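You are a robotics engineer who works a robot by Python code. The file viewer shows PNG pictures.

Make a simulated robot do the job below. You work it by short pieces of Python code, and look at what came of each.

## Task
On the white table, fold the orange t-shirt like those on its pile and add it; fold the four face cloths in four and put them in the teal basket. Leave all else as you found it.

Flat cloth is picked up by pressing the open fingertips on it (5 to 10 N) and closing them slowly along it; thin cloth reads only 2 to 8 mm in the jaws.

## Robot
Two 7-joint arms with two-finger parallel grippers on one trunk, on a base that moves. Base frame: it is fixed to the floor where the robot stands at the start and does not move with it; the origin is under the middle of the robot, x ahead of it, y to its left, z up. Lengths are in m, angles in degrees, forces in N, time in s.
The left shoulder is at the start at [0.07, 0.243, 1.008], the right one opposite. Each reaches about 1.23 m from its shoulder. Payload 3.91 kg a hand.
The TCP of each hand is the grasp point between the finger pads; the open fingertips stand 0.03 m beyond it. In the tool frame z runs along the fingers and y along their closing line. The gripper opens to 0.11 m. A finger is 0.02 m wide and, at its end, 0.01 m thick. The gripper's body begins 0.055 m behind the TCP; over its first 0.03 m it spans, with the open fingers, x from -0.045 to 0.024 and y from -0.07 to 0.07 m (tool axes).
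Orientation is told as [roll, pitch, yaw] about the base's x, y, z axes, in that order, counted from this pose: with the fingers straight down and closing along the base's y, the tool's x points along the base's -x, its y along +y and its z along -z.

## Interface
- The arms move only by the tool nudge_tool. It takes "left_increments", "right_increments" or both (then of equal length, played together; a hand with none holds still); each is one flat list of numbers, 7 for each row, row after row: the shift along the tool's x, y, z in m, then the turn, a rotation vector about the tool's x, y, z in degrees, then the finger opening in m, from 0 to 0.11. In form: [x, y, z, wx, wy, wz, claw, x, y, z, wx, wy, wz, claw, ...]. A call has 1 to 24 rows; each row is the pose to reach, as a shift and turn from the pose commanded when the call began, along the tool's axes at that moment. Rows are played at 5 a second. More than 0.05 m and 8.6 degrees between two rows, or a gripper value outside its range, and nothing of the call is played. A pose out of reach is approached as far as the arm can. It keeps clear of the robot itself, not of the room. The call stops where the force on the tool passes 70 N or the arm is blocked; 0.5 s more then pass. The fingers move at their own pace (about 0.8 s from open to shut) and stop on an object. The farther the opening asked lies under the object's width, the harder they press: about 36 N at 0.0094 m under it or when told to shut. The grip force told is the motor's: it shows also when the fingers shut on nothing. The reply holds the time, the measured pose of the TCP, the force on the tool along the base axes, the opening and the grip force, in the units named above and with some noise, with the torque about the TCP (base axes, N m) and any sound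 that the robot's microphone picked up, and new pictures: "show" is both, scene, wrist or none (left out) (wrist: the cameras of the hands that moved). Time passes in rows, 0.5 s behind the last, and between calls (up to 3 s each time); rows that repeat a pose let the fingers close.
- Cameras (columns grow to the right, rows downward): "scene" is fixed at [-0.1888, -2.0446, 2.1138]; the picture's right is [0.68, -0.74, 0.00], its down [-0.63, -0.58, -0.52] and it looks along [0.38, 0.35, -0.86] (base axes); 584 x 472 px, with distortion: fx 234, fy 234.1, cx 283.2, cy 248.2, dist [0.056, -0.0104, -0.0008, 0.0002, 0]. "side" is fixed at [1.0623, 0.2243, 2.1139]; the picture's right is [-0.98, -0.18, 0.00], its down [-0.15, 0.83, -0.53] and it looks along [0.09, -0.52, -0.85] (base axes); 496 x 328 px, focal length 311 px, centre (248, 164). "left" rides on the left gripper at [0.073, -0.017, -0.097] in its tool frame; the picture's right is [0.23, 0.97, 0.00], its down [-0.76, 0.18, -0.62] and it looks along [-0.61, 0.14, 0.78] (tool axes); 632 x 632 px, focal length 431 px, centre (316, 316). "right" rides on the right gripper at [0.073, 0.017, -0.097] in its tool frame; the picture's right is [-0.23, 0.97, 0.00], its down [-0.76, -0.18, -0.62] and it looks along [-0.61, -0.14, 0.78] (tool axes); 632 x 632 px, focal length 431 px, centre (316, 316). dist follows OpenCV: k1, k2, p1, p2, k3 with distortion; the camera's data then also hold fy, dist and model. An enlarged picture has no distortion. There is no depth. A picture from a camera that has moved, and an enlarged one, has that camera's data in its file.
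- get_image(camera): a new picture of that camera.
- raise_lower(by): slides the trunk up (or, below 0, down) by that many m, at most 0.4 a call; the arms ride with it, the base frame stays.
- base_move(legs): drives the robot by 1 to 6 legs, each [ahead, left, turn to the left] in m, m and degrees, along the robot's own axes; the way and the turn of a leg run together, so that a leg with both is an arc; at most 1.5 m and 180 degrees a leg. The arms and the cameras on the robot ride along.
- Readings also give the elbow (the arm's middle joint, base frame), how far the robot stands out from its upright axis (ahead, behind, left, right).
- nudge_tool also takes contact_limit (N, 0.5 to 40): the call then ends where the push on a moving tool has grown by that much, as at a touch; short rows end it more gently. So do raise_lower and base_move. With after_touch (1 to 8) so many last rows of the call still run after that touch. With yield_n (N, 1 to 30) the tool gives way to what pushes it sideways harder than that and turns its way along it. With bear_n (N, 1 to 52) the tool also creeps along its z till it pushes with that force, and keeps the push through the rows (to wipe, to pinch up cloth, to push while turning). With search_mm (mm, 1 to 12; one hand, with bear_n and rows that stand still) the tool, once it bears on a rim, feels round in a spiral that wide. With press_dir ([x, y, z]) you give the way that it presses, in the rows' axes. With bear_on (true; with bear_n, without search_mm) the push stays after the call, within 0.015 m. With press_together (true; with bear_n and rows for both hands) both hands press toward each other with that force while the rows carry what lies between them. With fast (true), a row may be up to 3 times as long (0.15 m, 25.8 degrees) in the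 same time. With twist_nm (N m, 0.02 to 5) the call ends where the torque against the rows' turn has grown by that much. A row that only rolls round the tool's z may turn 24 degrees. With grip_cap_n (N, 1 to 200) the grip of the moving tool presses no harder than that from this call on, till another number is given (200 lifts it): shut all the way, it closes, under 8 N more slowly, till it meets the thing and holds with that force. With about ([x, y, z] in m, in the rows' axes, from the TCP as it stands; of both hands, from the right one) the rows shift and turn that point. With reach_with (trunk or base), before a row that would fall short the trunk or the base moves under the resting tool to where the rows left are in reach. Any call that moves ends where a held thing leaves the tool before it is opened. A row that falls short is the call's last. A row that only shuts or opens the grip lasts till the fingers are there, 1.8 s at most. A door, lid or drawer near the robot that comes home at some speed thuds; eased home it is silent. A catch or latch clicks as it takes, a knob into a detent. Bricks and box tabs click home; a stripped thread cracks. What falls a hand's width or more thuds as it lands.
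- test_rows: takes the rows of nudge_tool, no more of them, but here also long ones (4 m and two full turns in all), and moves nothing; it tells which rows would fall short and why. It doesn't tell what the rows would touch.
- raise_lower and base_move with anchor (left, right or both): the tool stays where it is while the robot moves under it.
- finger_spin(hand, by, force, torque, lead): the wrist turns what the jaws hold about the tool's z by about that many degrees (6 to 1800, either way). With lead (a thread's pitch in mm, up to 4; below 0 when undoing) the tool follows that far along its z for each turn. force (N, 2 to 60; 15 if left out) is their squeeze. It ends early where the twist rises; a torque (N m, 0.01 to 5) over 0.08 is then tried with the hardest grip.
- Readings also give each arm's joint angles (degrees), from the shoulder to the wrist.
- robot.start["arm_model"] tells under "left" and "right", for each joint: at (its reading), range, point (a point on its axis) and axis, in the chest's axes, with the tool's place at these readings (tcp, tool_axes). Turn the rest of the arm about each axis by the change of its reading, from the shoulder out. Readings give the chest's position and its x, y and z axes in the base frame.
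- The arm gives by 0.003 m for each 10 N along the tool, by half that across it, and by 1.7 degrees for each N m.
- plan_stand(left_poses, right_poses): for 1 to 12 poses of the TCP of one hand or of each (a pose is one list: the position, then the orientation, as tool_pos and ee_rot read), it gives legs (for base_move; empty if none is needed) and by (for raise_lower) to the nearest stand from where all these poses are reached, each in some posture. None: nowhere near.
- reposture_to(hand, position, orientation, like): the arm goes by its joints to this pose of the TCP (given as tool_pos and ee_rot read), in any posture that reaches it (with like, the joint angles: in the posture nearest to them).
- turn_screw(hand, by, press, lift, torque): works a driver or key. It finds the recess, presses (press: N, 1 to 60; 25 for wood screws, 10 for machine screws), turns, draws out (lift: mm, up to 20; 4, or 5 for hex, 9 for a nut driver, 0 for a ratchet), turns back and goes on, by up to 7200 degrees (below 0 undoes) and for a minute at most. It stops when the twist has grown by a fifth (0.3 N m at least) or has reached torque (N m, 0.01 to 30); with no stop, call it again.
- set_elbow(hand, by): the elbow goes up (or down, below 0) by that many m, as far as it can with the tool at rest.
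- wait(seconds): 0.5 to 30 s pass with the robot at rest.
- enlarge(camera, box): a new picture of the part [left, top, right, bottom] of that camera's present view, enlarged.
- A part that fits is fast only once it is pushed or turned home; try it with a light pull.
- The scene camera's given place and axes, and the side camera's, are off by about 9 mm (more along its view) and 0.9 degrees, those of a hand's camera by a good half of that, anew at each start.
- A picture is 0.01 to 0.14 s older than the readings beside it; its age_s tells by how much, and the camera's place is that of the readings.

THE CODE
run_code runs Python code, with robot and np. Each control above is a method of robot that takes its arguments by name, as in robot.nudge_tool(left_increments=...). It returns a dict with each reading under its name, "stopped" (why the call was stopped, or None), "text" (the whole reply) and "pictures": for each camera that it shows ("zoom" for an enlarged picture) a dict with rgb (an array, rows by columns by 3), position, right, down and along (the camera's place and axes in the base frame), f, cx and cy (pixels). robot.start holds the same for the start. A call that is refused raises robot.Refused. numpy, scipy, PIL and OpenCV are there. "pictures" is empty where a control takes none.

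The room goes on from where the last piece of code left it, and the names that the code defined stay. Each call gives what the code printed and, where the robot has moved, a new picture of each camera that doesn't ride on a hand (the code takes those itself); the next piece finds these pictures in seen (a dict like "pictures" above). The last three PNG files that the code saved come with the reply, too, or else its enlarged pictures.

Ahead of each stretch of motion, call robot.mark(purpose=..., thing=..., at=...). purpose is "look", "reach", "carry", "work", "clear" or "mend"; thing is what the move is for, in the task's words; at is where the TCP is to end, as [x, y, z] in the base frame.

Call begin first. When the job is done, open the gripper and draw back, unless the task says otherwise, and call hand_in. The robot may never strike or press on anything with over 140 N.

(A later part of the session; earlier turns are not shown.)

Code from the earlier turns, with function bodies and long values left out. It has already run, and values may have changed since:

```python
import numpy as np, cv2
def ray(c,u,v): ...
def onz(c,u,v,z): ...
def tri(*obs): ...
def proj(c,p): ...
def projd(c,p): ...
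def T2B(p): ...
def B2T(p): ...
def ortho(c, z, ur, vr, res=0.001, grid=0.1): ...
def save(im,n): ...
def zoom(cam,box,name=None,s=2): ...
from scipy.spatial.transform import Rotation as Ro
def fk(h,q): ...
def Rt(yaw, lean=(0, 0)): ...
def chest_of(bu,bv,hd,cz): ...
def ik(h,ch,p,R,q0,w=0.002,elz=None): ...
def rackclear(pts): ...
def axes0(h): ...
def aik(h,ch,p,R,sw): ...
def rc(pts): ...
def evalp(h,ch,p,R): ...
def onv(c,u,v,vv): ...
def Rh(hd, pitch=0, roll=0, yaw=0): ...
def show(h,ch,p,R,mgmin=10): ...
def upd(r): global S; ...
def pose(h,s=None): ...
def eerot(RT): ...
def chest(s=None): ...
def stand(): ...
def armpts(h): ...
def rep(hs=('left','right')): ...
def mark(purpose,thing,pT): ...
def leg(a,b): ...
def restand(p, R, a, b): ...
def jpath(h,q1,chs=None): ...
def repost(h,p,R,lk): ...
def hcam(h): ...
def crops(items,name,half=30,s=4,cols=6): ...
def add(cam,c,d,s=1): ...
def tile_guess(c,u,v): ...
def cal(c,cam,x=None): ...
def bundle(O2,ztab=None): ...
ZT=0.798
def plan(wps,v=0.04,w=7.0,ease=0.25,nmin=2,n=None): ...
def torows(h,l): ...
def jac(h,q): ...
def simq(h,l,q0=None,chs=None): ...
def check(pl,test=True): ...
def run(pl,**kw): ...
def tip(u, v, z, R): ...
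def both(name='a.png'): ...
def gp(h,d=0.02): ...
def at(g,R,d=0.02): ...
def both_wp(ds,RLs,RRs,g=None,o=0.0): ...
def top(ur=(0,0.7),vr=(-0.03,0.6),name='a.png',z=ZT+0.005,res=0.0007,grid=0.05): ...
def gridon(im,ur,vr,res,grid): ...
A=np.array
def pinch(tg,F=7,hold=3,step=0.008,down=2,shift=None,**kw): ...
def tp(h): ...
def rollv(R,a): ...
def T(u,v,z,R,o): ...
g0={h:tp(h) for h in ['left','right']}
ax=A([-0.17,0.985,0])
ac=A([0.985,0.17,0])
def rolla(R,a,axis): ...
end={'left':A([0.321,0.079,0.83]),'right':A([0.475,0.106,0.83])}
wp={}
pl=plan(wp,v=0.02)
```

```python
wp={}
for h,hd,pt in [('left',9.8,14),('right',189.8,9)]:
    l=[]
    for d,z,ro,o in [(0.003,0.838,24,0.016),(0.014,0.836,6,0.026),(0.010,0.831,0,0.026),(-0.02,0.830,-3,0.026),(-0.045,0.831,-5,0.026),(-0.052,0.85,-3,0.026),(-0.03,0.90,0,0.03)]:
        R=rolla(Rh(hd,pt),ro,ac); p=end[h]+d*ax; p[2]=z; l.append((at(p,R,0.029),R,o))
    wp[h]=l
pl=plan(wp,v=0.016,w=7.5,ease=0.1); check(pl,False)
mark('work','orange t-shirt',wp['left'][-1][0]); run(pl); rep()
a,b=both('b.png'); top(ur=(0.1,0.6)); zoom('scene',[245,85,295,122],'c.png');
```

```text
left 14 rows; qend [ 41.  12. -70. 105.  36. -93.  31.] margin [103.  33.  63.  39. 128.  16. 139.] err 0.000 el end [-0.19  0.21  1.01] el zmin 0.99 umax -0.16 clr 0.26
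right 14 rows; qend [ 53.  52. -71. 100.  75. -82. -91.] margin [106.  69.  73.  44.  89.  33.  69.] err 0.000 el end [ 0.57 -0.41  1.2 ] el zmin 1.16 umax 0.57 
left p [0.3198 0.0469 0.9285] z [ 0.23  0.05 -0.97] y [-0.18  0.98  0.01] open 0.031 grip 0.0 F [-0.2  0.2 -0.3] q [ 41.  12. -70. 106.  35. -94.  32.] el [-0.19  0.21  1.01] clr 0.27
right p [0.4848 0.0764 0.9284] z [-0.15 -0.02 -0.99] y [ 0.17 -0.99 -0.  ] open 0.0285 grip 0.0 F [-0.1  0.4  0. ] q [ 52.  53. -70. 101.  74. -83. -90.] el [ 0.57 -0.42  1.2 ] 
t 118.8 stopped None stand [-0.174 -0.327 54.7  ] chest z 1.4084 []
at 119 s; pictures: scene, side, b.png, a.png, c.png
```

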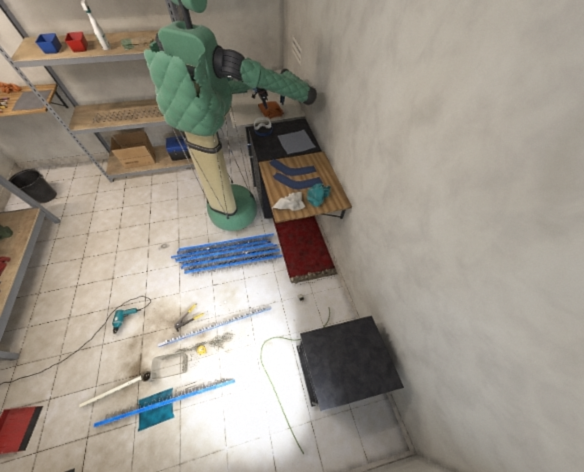

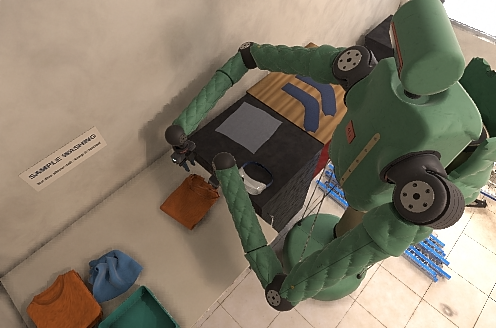

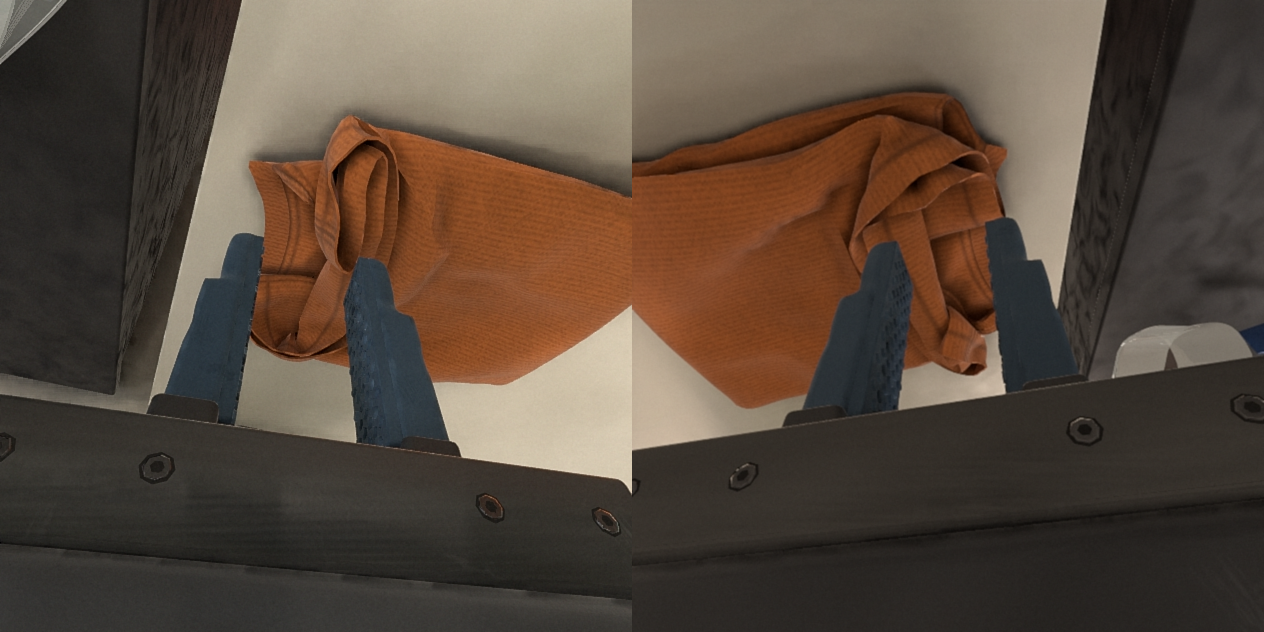

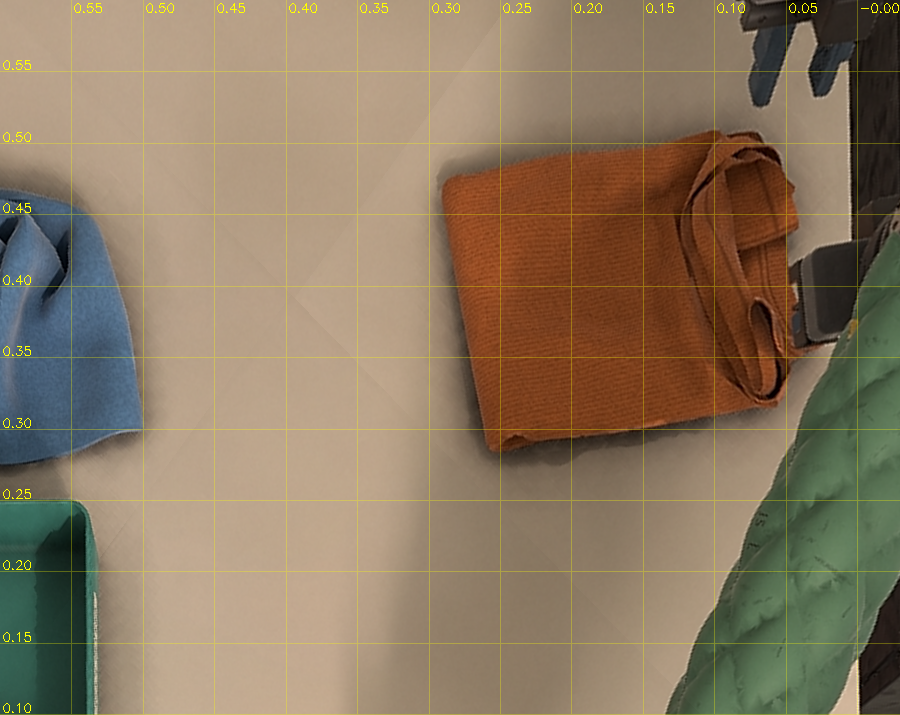

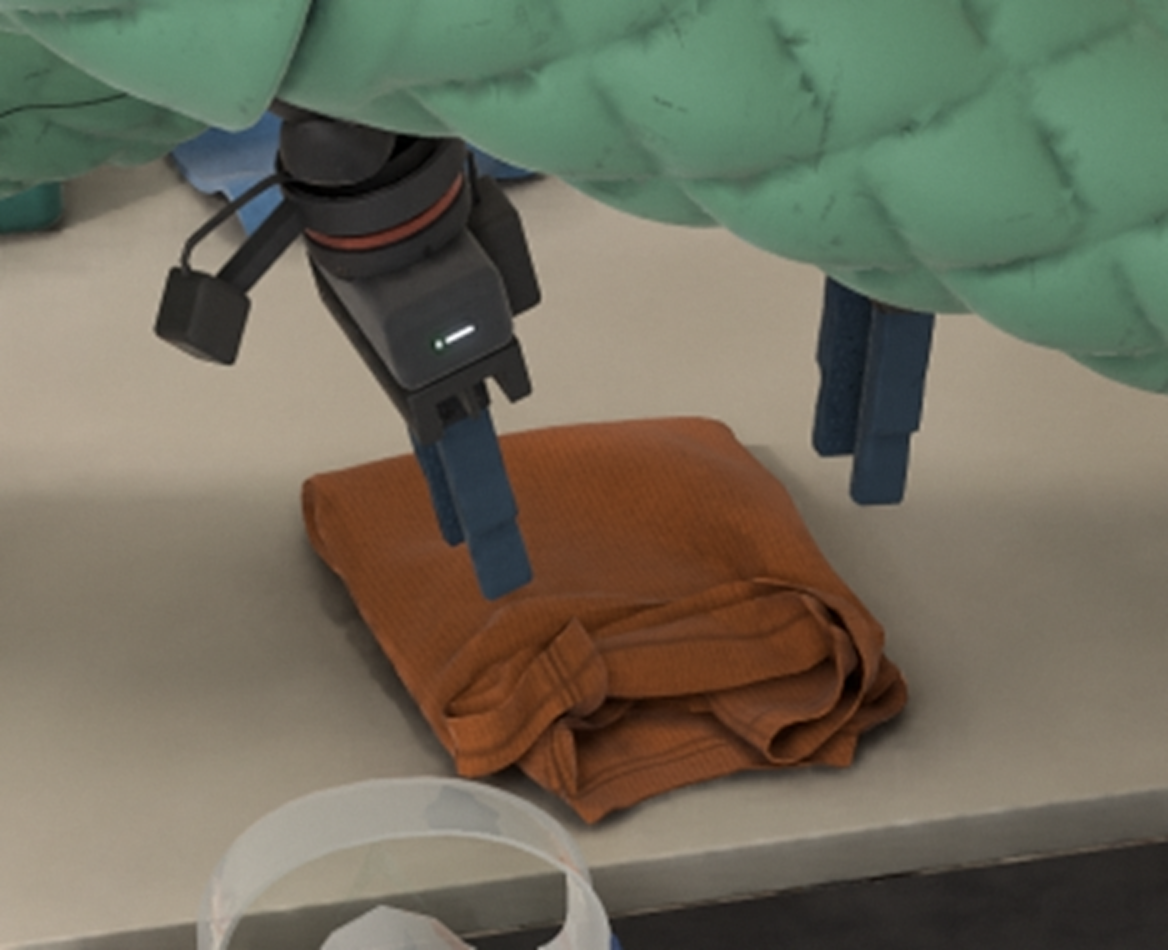

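```python
RL=Rh(-81,24); RR=Rh(99,8)
wp={'left':[T(0.325,0.14,0.91,Rh(-25,18),0.05),T(0.36,0.235,0.885,Rh(-70,23),0.08),T(0.38,0.245,0.85,RL,0.085),T(0.381,0.245,0.822,RL,0.085)],
    'right':[T(0.48,0.075,0.91,Rh(158,8),0.04),T(0.44,0.11,0.90,Rh(115,8),0.06),T(0.405,0.145,0.885,RR,0.06),T(0.398,0.152,0.86,RR,0.06)]}
pl=plan(wp,v=0.035,w=8); check(pl)
# hand-hand clearance from a box model
def hull(p,R):
    pts=[(x,y,z) for x in(-0.045,0.024) for y in(-0.07,-0.035,0,0.035,0.07) for z in(-0.055,-0.085,-0.11)]+[(-0.068,y,z) for y in(-0.02,0.02) for z in(-0.07,-0.11)]+[(0.095,y,z) for y in(-0.035,0.035) for z in(-0.08,-0.12)]+[(x,y,z) for x in(-.01,.01) for y in (-.05,0,.05) for z in (0.03,0,-0.03)]
    pts+=[(0.058*np.cos(t),0.058*np.sin(t),z) for t in np.arange(0,6.28,0.52) for z in(-0.15,-0.19,-0.22)]
    return p+np.array(pts)@R.T
def hh(pl):
    n=len(next(iter(pl.values()))); l=pl.get('left',[(*pose('left'),0)]*n); r=pl.get('right',[(*pose('right'),0)]*n)
    return np.round([np.linalg.norm(hull(a[0],a[1])[:,None]-hull(b[0],b[1])[None],axis=2).min() for a,b in zip(l,r)],3)
print(hh(pl))
```

```text
left 17 rows; qend [ 55.  10. -73.  64.  79. -81. -88.] margin [107.  33.  74.  39.  84.  22.  84.] err 0.000 el end [-0.12  0.27  1.11] el zmin 1.01 umax -0.12 clr 0.18
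right 17 rows; qend [ 44.  43. -65. 102.  55. -80.   8.] margin [110.  66.  77.  39.  90.  33.  83.] err 0.000 el end [ 0.52 -0.36  1.12] el zmin 1.12 umax 0.56 
every row is in reach
[0.061 0.062 0.063 0.065 0.07  0.077 0.084 0.087 0.088 0.085 0.081 0.074 0.06  0.042 0.036 0.033 0.032]
at 119 s; pictures: scene, side
```

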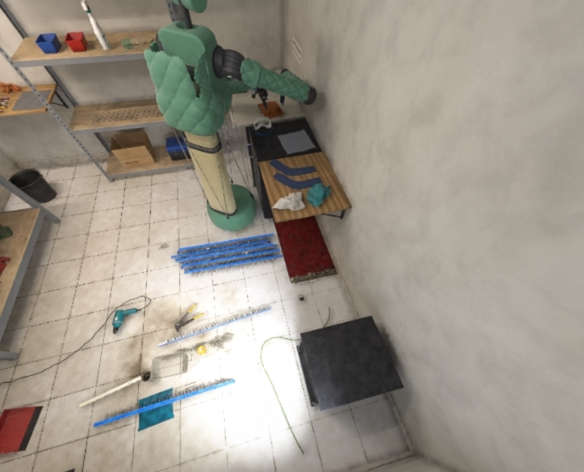

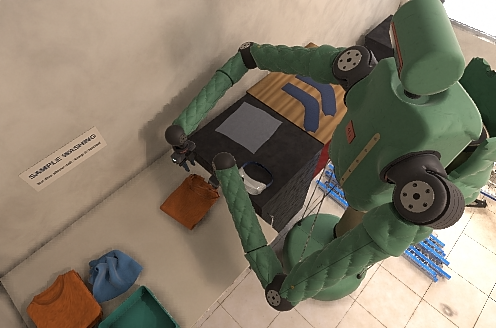

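```python
mark('reach','orange t-shirt',wp['left'][-1][0]); run(pl)
mark('work','orange t-shirt',tip(0.417,0.04,0.83,RR))
run({'left':[T(0.381,0.245,0.815,RL,0.085)]*4},bear_n=3,bear_on=True); rep()
both('c.png')
pl=plan({'right':[T(0.399,0.148,0.832,RR,0.06),T(0.404,0.115,0.828,RR,0.06),T(0.412,0.07,0.826,RR,0.06),T(0.418,0.035,0.825,RR,0.06),T(0.42,0.025,0.845,RR,0.06),T(0.45,0.06,0.91,Rh(105,6),0.06)]},v=0.017); print(hh(pl).min())
run(pl); rep()
a,b=both('b.png'); top(ur=(0.1,0.6)); zoom('scene',[245,85,295,122],'c.png');
```

```text
left p [0.3792 0.2552 0.8428] z [ 0.06 -0.4  -0.92] y [0.99 0.15 0.  ] open 0.0849 grip 0.1 F [0.6 0.7 2.1] q [ 54.  11. -73.  66.  78. -81. -87.] el [-0.13  0.27  1.1 ] clr 0.23
right p [0.398  0.1481 0.8903] z [-0.03  0.14 -0.99] y [-0.99 -0.16  0.  ] open 0.0586 grip 0.0 F [0.  0.5 0.1] q [ 44.  43. -65. 104.  55. -80.   9.] el [ 0.52 -0.37  1.12] 
t 123.7 stopped None stand [-0.174 -0.327 54.7  ] chest z 1.4077 []
0.022
left p [0.3794 0.2544 0.8419] z [ 0.06 -0.4  -0.92] y [0.99 0.16 0.  ] open 0.0849 grip 0.1 F [0.4 0.5 2.6] q [ 54.  11. -73.  66.  78. -81. -87.] el [-0.13  0.27  1.1 ] clr 0.23
right p [0.4506 0.0576 0.9394] z [-0.03  0.1  -0.99] y [-0.96 -0.26  0.  ] open 0.0586 grip 0.0 F [-0.1 -0.1 -0.1] q [ 44.  55. -63. 111.  62. -81.   0.] el [ 0.55 -0.45  1.18] 
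t 128.7 stopped None stand [-0.174 -0.327 54.7  ] chest z 1.4083 []
at 130 s; pictures: scene, side, b.png, a.png, c.png
```

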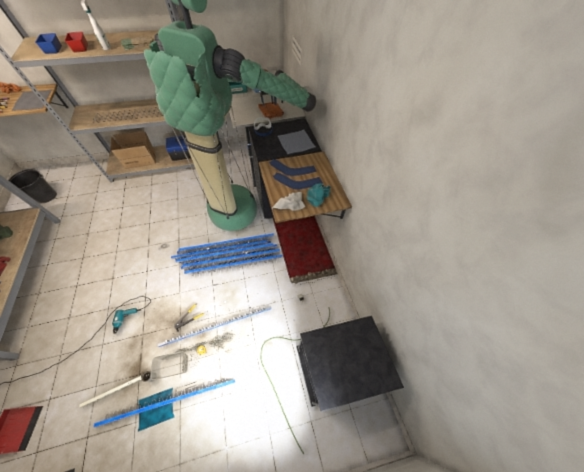

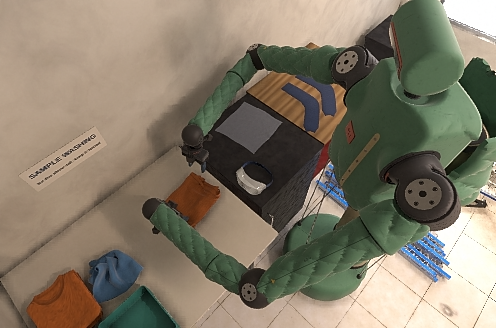

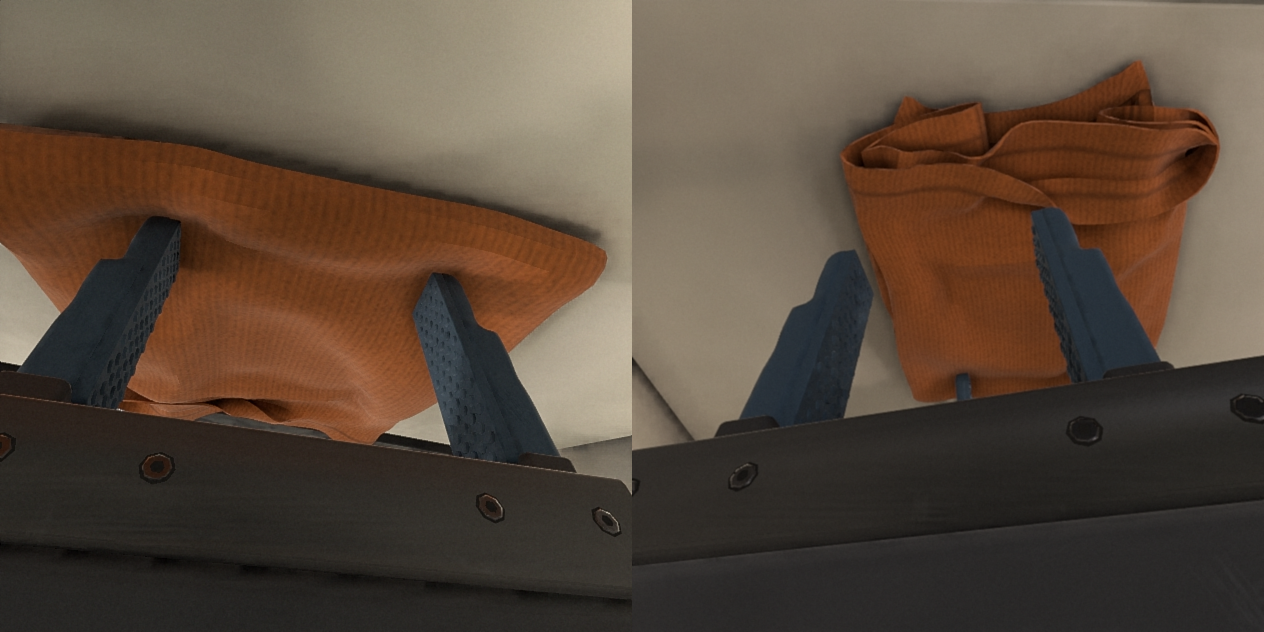

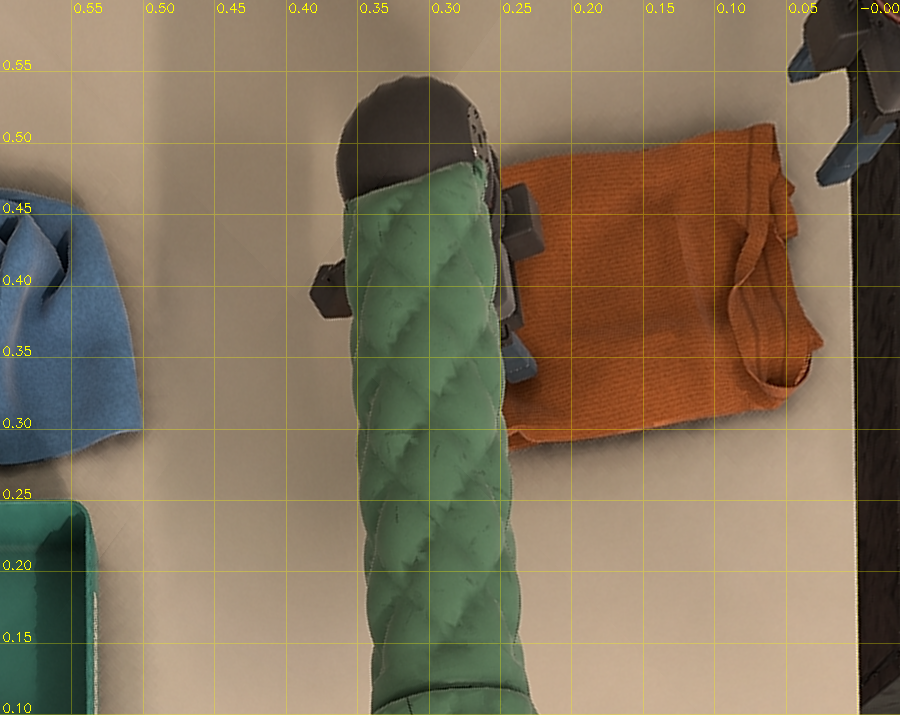

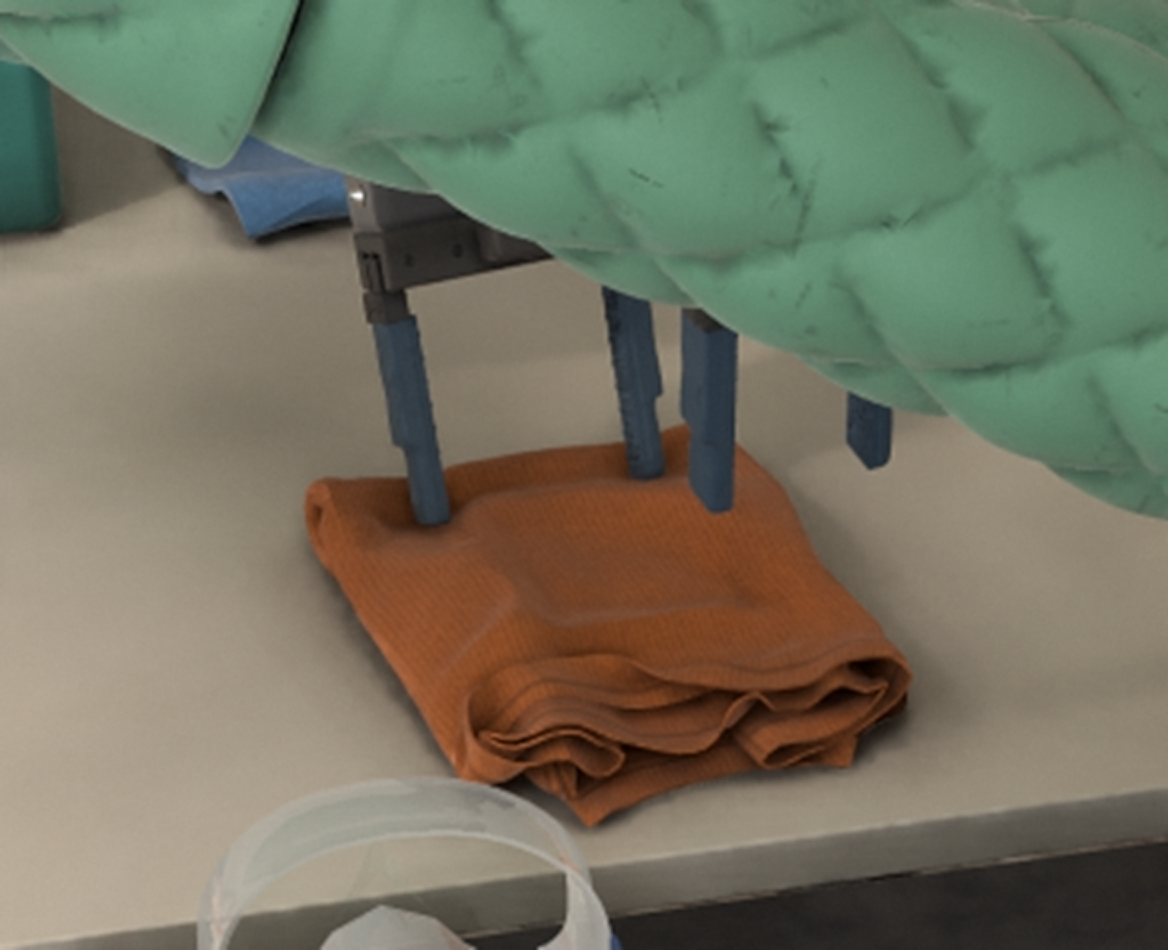

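```python
ST2=(-0.27,-0.07,60)
ac=A([0.987,0.16,0]); ax=A([-0.16,0.987,0])
RC=rolla(Rh(189.2,14),-30,ac); print(RC.round(2))
fm=A([0.375,0.276,0])   # middle of the fold's edge
o=0.056
# lower finger = +v side; its pad edge 4 mm before the fold
yv=RC[:,1]*np.sign(RC[:,1]@ax)   # closing axis toward the lower finger
print(yv)
padL=fm+0.006*ax; padL[2]=ZT+0.002+0.010*abs(yv[2])+0.009*abs(RC[2,0])
pC=padL-yv*o/2-RC[:,2]*0.029
for tuck in [((0.0,0.10,0.97),Rh(40,40)),((0.02,0.12,0.93),Rh(30,45)),((0.0,0.05,0.93),Rh(20,45,0)),((0.05,0.1,0.95),Rh(10,35,0))]:
    wp={'left':[(A([0.37,0.265,0.90]),Rh(-75,20),0.085),(A([0.22,0.25,0.95]),Rh(-30,20),0.07),(A(tuck[0])+[0.06,0.05,0.01],Rh(10,30),0.06),(A(tuck[0]),tuck[1],0.06)],
        'right':[(A([0.47,0.10,0.96]),Rh(125,6),0.058),(A([0.45,0.22,0.97]),rolla(Rh(165,10),-10,ac),o),(pC+0.03*ax+[0,0,0.07],rolla(Rh(186,14),-25,ac),o),(pC+0.012*ax+[0,0,0.03],RC,o)]}
    pl=plan(wp,v=0.045,w=8); check(pl,False); print(hh(pl).min())
    Q,E,C,er=simq('left',pl['left']); cp,cR=chest_of(*ST2,1.408); pts=fk('left',Q[-1])[2]@cR.T+cp; print('at stand 2',pts[[1,3,5]].round(2),rc(pts[[1,3,5]][None]))
```

```text
[[ 0.98  0.14 -0.16]
 [ 0.04 -0.85 -0.52]
 [-0.21  0.5  -0.84]]
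[-0.1384  0.8549 -0.4999]
left 22 rows; qend [ 12.  45. -59. 143.   0. -83.  57.] margin [78. 33. 74.  1. 86. 32. 85.] err 0.000 el end [-0.56  0.16  1.02] el zmin 1.02 umax -0.12 clr 0.15
right 22 rows; qend [  61.   17.  -80.   59.   79. -107.  -88.] margin [107.  39.  67.  35.  85.   8.  84.] err 0.000 el end [ 0.43 -0.1   1.16] el zmin 1.16 umax 0.56 
0.08
at stand 2 [[-0.45  0.11  1.41]
 [-0.71  0.38  1.02]
 [-0.22  0.29  1.11]] [0.0868]
left 21 rows; qend [  9.  47. -56. 137.   0. -66.  49.] margin [75. 33. 74.  7. 86. 33. 85.] err 0.000 el end [-0.58  0.15  1.02] el zmin 1.02 umax -0.12 clr 0.15
right 21 rows; qend [  61.   17.  -80.   59.   79. -107.  -88.] margin [107.  40.  67.  35.  85.   8.  84.] err 0.000 el end [ 0.43 -0.1   1.16] el zmin 1.16 umax 0.56 
0.08
at stand 2 [[-0.45  0.11  1.41]
 [-0.73  0.37  1.02]
 [-0.23  0.32  1.06]] [0.0987]
left 20 rows; qend [  8.  49. -62. 141.  -2. -63.  44.] margin [74. 33. 74.  3. 86. 33. 85.] err 0.000 el end [-0.6   0.15  1.03] el zmin 1.03 umax -0.12 clr 0.15
right 20 rows; qend [  61.   17.  -80.   59.   79. -107.  -88.] margin [107.  40.  67.  35.  85.   8.  84.] err 0.000 el end [ 0.43 -0.1   1.16] el zmin 1.16 umax 0.56 
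0.08
at stand 2 [[-0.45  0.11  1.41]
 [-0.74  0.36  1.03]
 [-0.26  0.27  1.06]] [0.1057]
left 19 rows; qend [ 22.  46. -62. 136.  24. -69.  31.] margin [88. 33. 74.  8. 86. 33. 85.] err 0.000 el end [-0.53  0.22  1.05] el zmin 1.05 umax -0.12 clr 0.15
right 19 rows; qend [  61.   17.  -80.   59.   79. -107.  -88.] margin [107.  40.  67.  35.  85.   8.  84.] err 0.000 el end [ 0.43 -0.1   1.16] el zmin 1.16 umax 0.56 
0.081
at stand 2 [[-0.45  0.11  1.41]
 [-0.68  0.44  1.05]
 [-0.19  0.35  1.1 ]] [0.0285]
at 130 s; pictures: none, as the robot has not moved
```

```python
tuck=((0.11,0.04,0.93),Rh(20,45))
wp={'left':[(A([0.37,0.265,0.90]),Rh(-75,20),0.085),(A([0.26,0.23,0.95]),Rh(-35,20),0.07),(A(tuck[0])+[0.05,0.06,0.01],Rh(0,33),0.06),(A(tuck[0]),tuck[1],0.06)],
    'right':[(A([0.47,0.10,0.96]),Rh(125,6),0.058),(A([0.45,0.22,0.97]),rolla(Rh(165,10),-10,ac),o),(pC+0.03*ax+[0,0,0.07],rolla(Rh(186,14),-25,ac),o),(pC+0.012*ax+[0,0,0.03],RC,o)]}
pl=plan(wp,v=0.045,w=8); check(pl); print(hh(pl).min())
mark('reach','orange t-shirt',pC); run(pl); rep()
a,b=both('b.png'); top(ur=(0.1,0.6))
save(ortho(b,0.812,(0.24,0.52),(0.15,0.38),0.0004,0.02),'c.png')
```

```text
left 19 rows; qend [ 14.  35. -63. 133.   0. -70.  40.] margin [80. 33. 74. 11. 86. 33. 85.] err 0.000 el end [-0.49  0.14  0.96] el zmin 0.96 umax -0.12 clr 0.16
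right 19 rows; qend [  61.   17.  -80.   59.   79. -107.  -88.] margin [107.  40.  67.  35.  85.   8.  84.] err 0.000 el end [ 0.43 -0.1   1.16] el zmin 1.16 umax 0.56 
every row is in reach
0.067
left p [0.1096 0.0399 0.9277] z [ 0.67  0.24 -0.7 ] y [-0.34  0.94 -0.  ] open 0.062 grip 0.0 F [-0.   1.1 -0.2] q [ 11.  34. -61. 134.  -1. -70.  38.] el [-0.49  0.12  0.95] clr 0.35
right p [0.3818 0.2847 0.8755] z [-0.16 -0.51 -0.84] y [ 0.13 -0.86  0.5 ] open 0.0555 grip 0.0 F [-0.6  0.8  0.6] q [  61.   18.  -79.   61.   79. -107.  -87.] el [ 0.44 -0.11  1.16] 
t 135.8 stopped None stand [-0.174 -0.327 54.7  ] chest z 1.4081 []
at 136 s; pictures: scene, side, b.png, a.png, c.png
```

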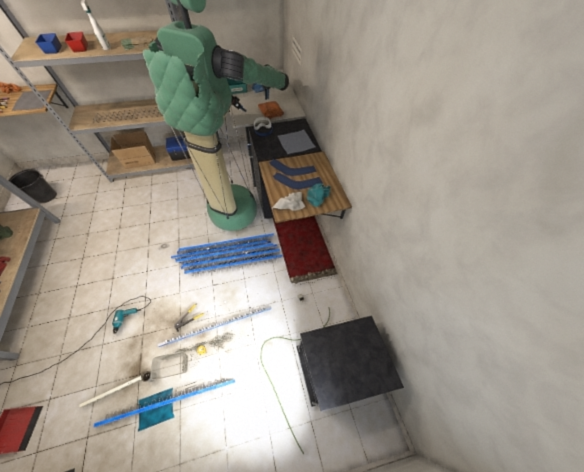

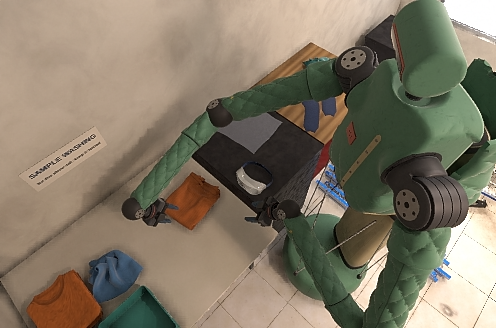

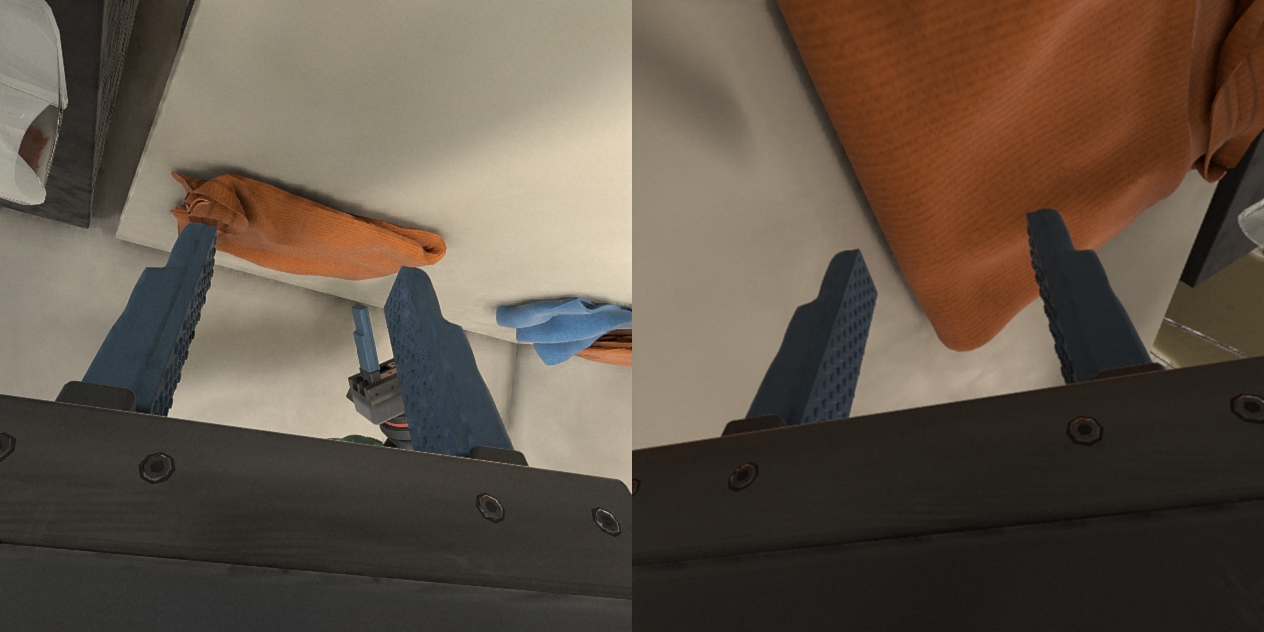

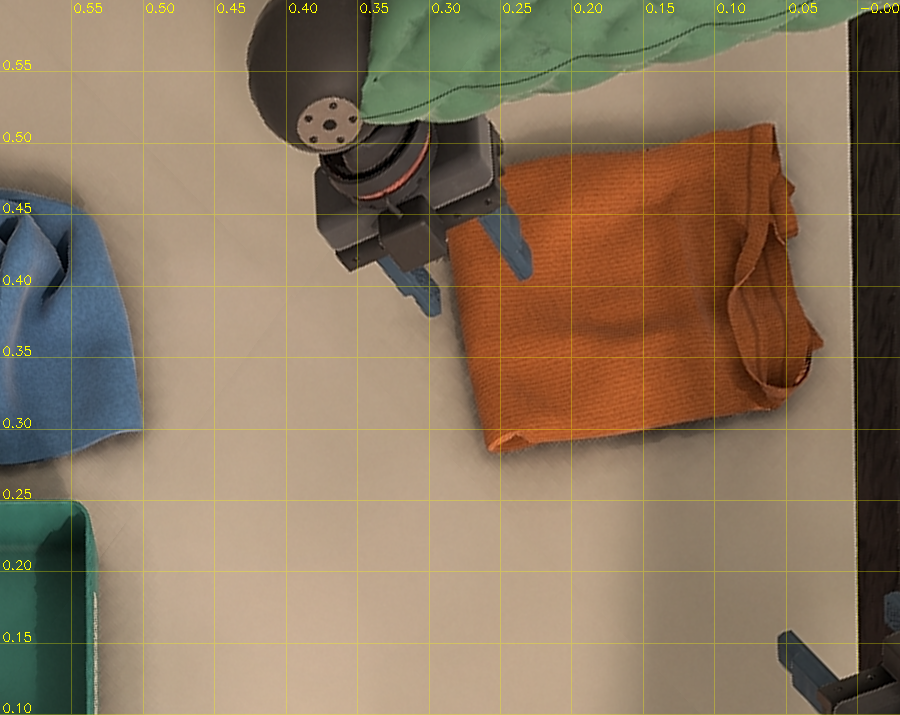

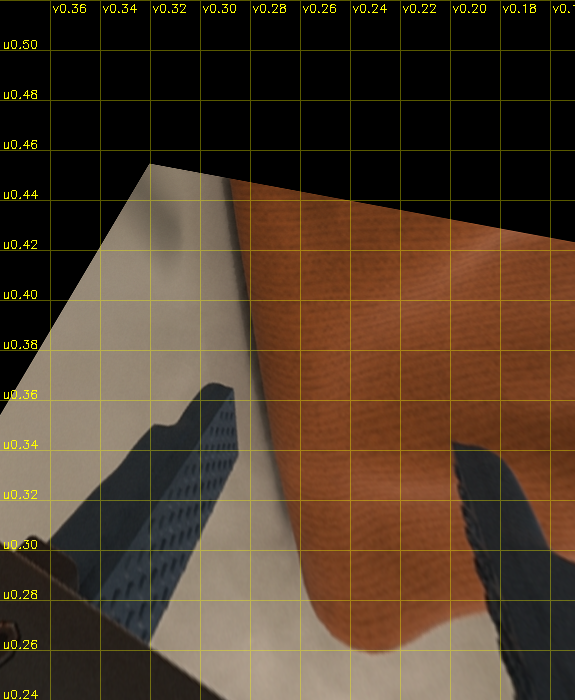

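```python
def clampw(roll,o,adv,dz=0.0):
    R=rolla(Rh(189.2,13),-roll,ac); yv=R[:,1]*np.sign(R[:,1]@ax)
    pad=A([0.375,0.277,0])+adv*ax; pad[2]=ZT+0.0022+0.009*abs(yv[2])+0.009*abs(R[2,0])+dz
    return (pad-yv*max(o,0.012)/2-R[:,2]*0.029,R,o)
l=[clampw(30,0.056,0.014,0.018),clampw(30,0.056,0.008,0.006),clampw(29,0.056,0.003,0.001),clampw(25,0.052,0.0),clampw(20,0.046,-0.001),clampw(16,0.038,-0.002),clampw(16,0.030,-0.004),clampw(18,0.022,-0.006),clampw(20,0.014,-0.008),clampw(22,0.0,-0.008),clampw(22,0.0,-0.008),clampw(22,0.0,-0.008)]
pl={'right':l}; check(pl,False)
mark('reach','orange t-shirt',l[-1][0]); run(pl); rep(['right'])
a,b=both('b.png'); zoom('side',[140,170,230,240],'a.png'); save(robot.enlarge(camera='left',box=[330,190,500,360])['pictures']['zoom']['rgb'],'c.png')
```

```text
right 12 rows; qend [ 58.  20. -79.  62.  76. -98. -90.] margin [109.  40.  67.  56.  86.   9.  82.] err 0.000 el end [ 0.44 -0.13  1.14] el zmin 1.14 umax 0.46 
right p [0.3822 0.2752 0.8351] z [-0.16 -0.4  -0.9 ] y [ 0.15 -0.91  0.38] open 0.0074 grip 9.2 F [-0.8  0.1  2.1] q [ 59.  20. -79.  64.  76. -99. -89.] el [ 0.45 -0.13  1.15] 
t 138.4 stopped None stand [-0.174 -0.327 54.7  ] chest z 1.4082 []
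at 138 s; pictures: scene, side, b.png, a.png, c.png
```

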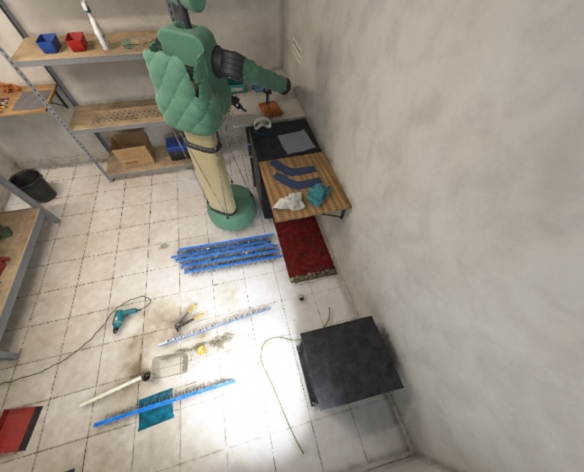

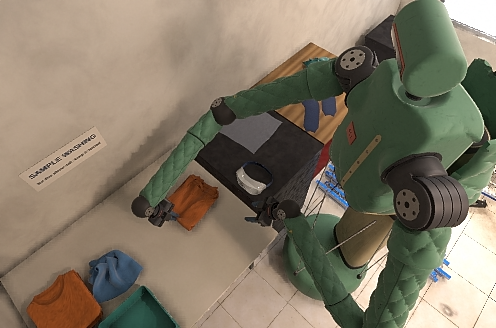

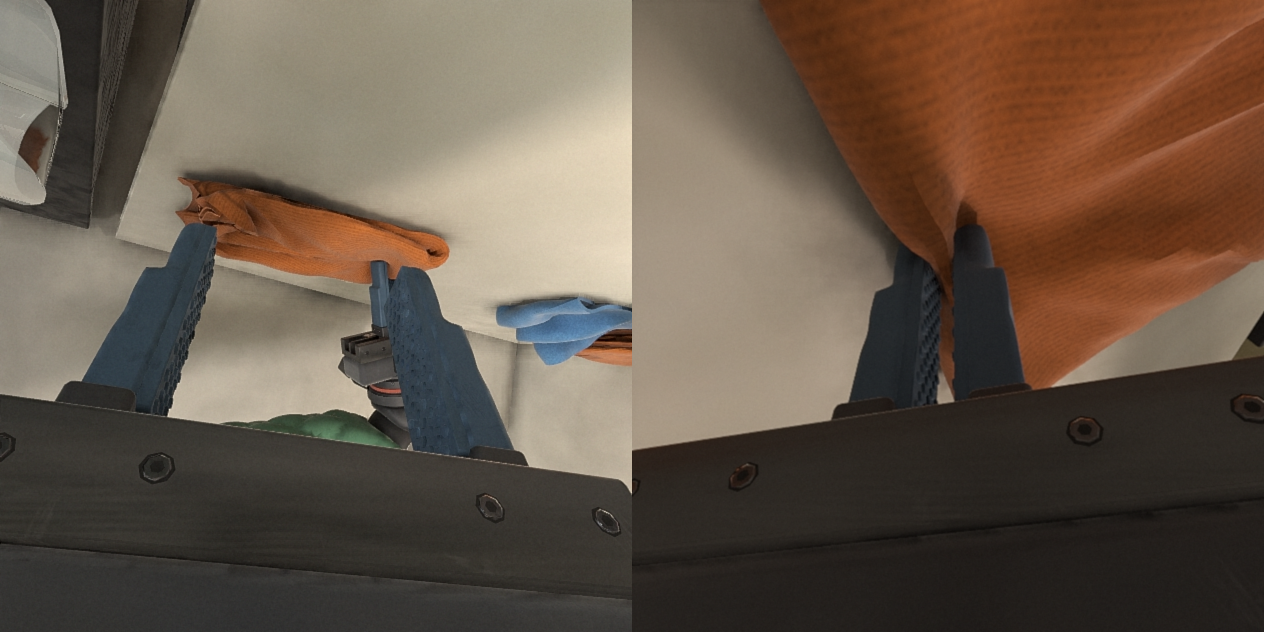

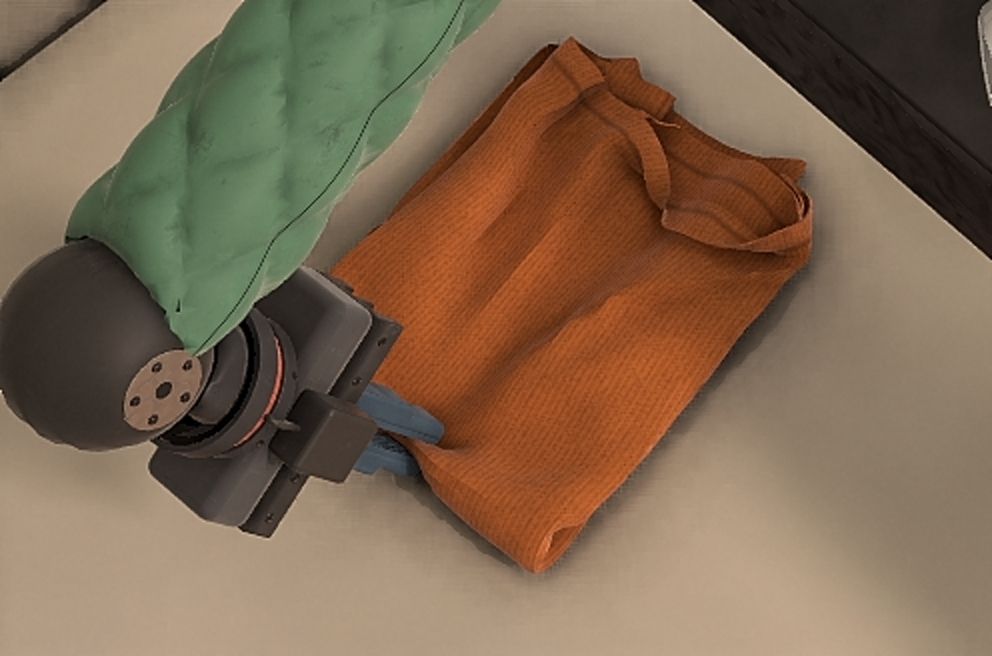

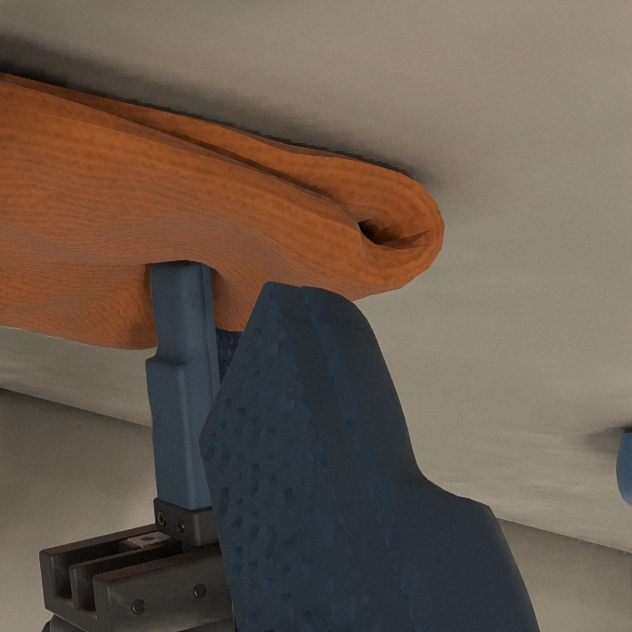

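```python
g=tp('right'); print(g)
def G(p,R,o=0.0,d=0.029): return (at(p,R,d),R,o)
wp={'right':[G(g+[0.002,-0.012,0.05],rolla(Rh(189.2,13),-20,ac)),G(g+[0.01,-0.06,0.17],rolla(Rh(189.2,13),-8,ac)),G(g+[0.02,-0.07,0.29],Rh(186,13))]}
pl=plan(wp,v=0.025); check(pl)
mark('carry','orange t-shirt',wp['right'][-1][0]); run(pl); rep(['right'])
a,b=both('b.png'); zoom('side',[130,150,250,240],'a.png'); zoom('scene',[235,65,300,125],'c.png');
```

```text
[0.3777 0.2636 0.8089]
right 16 rows; qend [ 64.  41. -65. 100.  85. -97. -77.] margin [106.  43.  68.  44.  79.  15.  82.] err 0.000 el end [ 0.56 -0.28  1.24] el zmin 1.15 umax 0.56 
every row is in reach
right p [0.4043 0.1935 1.1252] z [-0.23 -0.02 -0.97] y [ 0.1  -0.99 -0.  ] open 0.0068 grip 8.0 F [ 0.1  0.4 -0.5] q [ 64.  42. -64. 101.  85. -98. -76.] el [ 0.56 -0.29  1.24] 
t 142.7 stopped None stand [-0.174 -0.327 54.7  ] chest z 1.4078 []
at 144 s; pictures: scene, side, b.png, a.png, c.png
```

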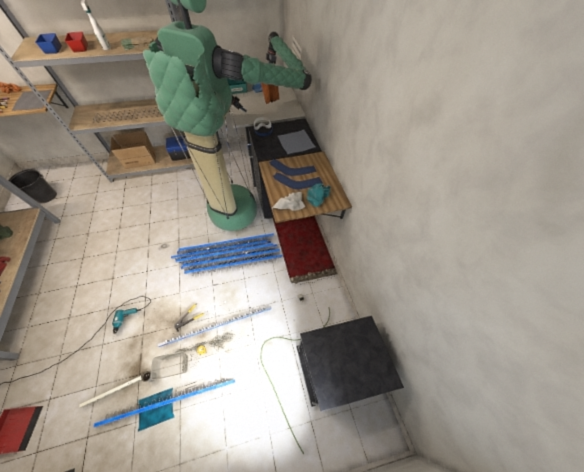

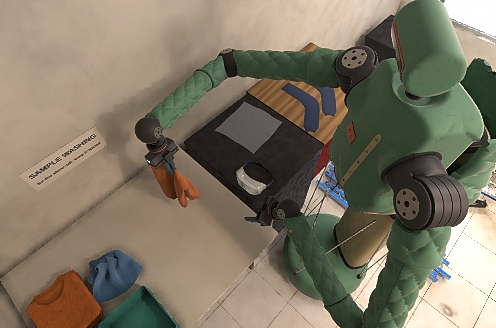

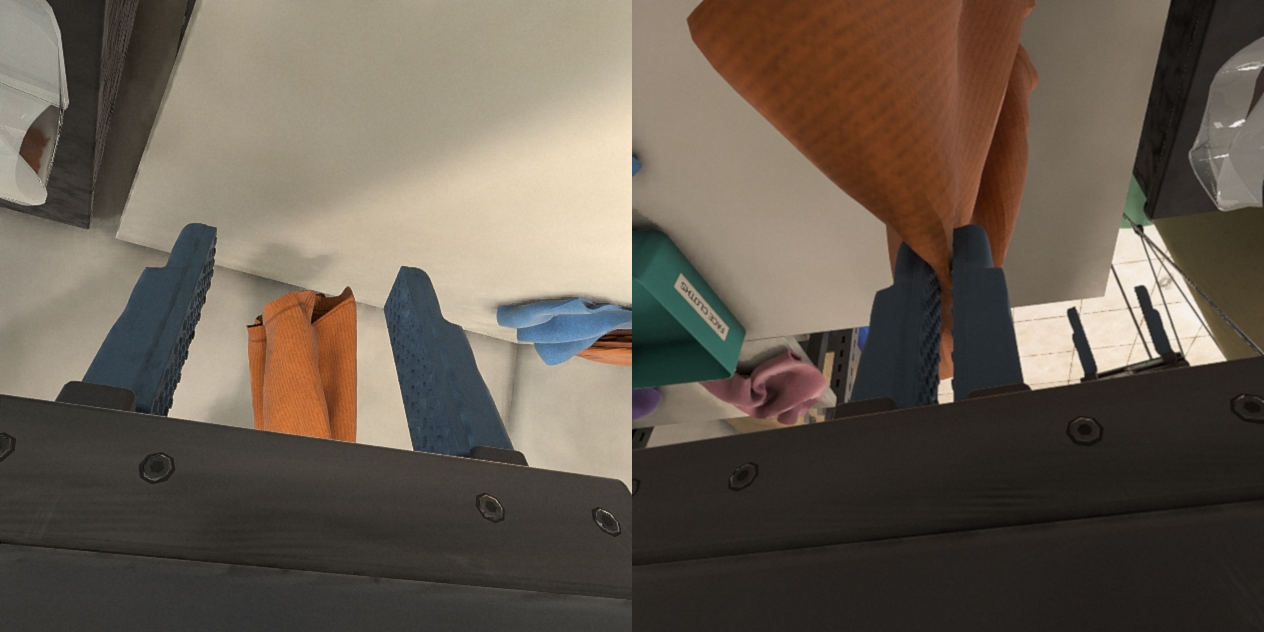

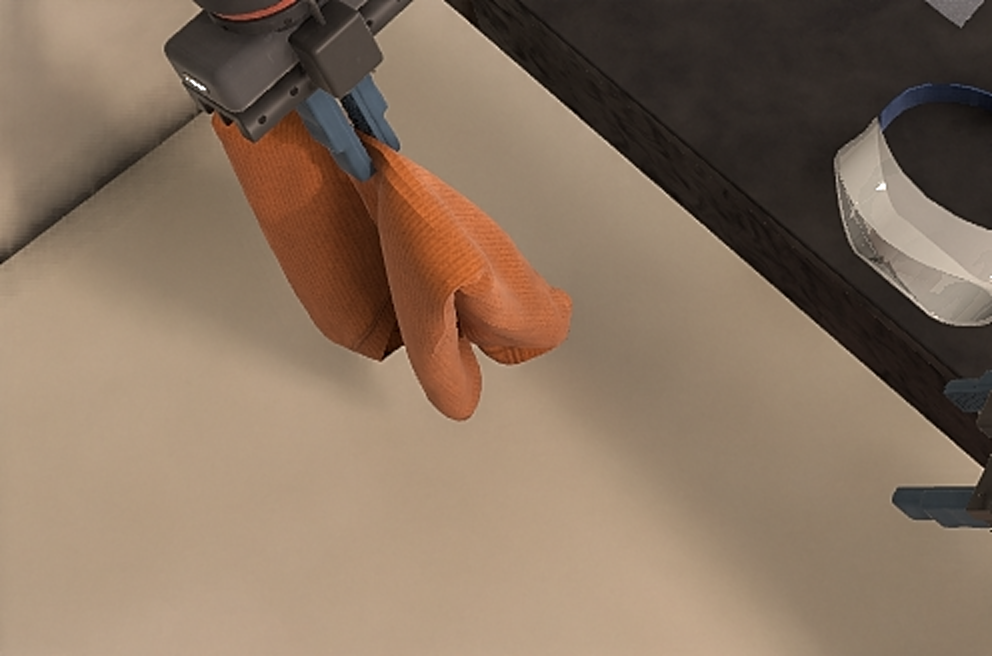

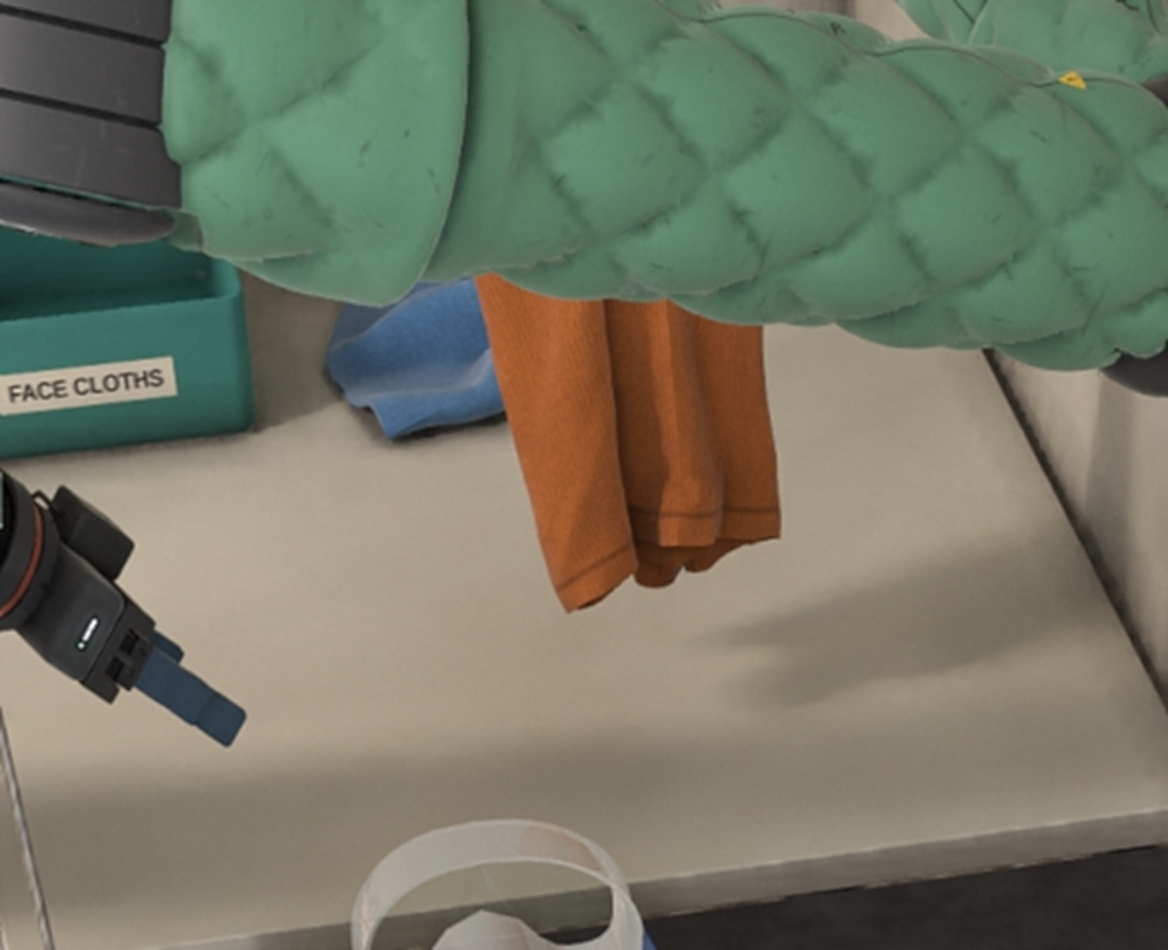

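```python
def RP(roll,hd=90,pitch=13): return rollv(Rh(hd,pitch),roll)
wp={'right':[G((0.45,0.24,1.10),Rh(140,13)),G((0.52,0.28,1.085),Rh(95,13)),G((0.49,0.285,1.04),RP(-5)),G((0.41,0.285,0.975),RP(-14)),G((0.31,0.285,0.89),RP(-24)),G((0.24,0.285,0.84),RP(-32)),G((0.20,0.285,0.822),RP(-36))]}
pl=plan(wp,v=0.032,w=8,ease=0.12); check(pl); print(hh(pl).min())
mark('mend','orange t-shirt',wp['right'][-1][0]); run(pl); rep(['right'])
a,b=both('b.png'); top(ur=(0.1,0.6)); zoom('scene',[235,80,300,125],'c.png');
```

```text
right 28 rows; qend [ 51.  16. -88.  93.  16. -98.  39.] margin [106.  39.  59.  45.  79.  17.  97.] err 0.000 el end [ 0.39 -0.14  1.07] el zmin 1.07 umax 0.56 
every row is in reach
0.063
right p [0.1841 0.2775 0.845 ] z [ 0.57  0.22 -0.79] y [-0.81 -0.   -0.58] open 0.0062 grip 5.4 F [ 0.5 -0.2 -0.5] q [ 51.  16. -88.  95.  16. -99.  39.] el [ 0.39 -0.14  1.08] 
t 151.5 stopped None stand [-0.174 -0.327 54.7  ] chest z 1.4081 []
at 152 s; pictures: scene, side, b.png, a.png, c.png
```

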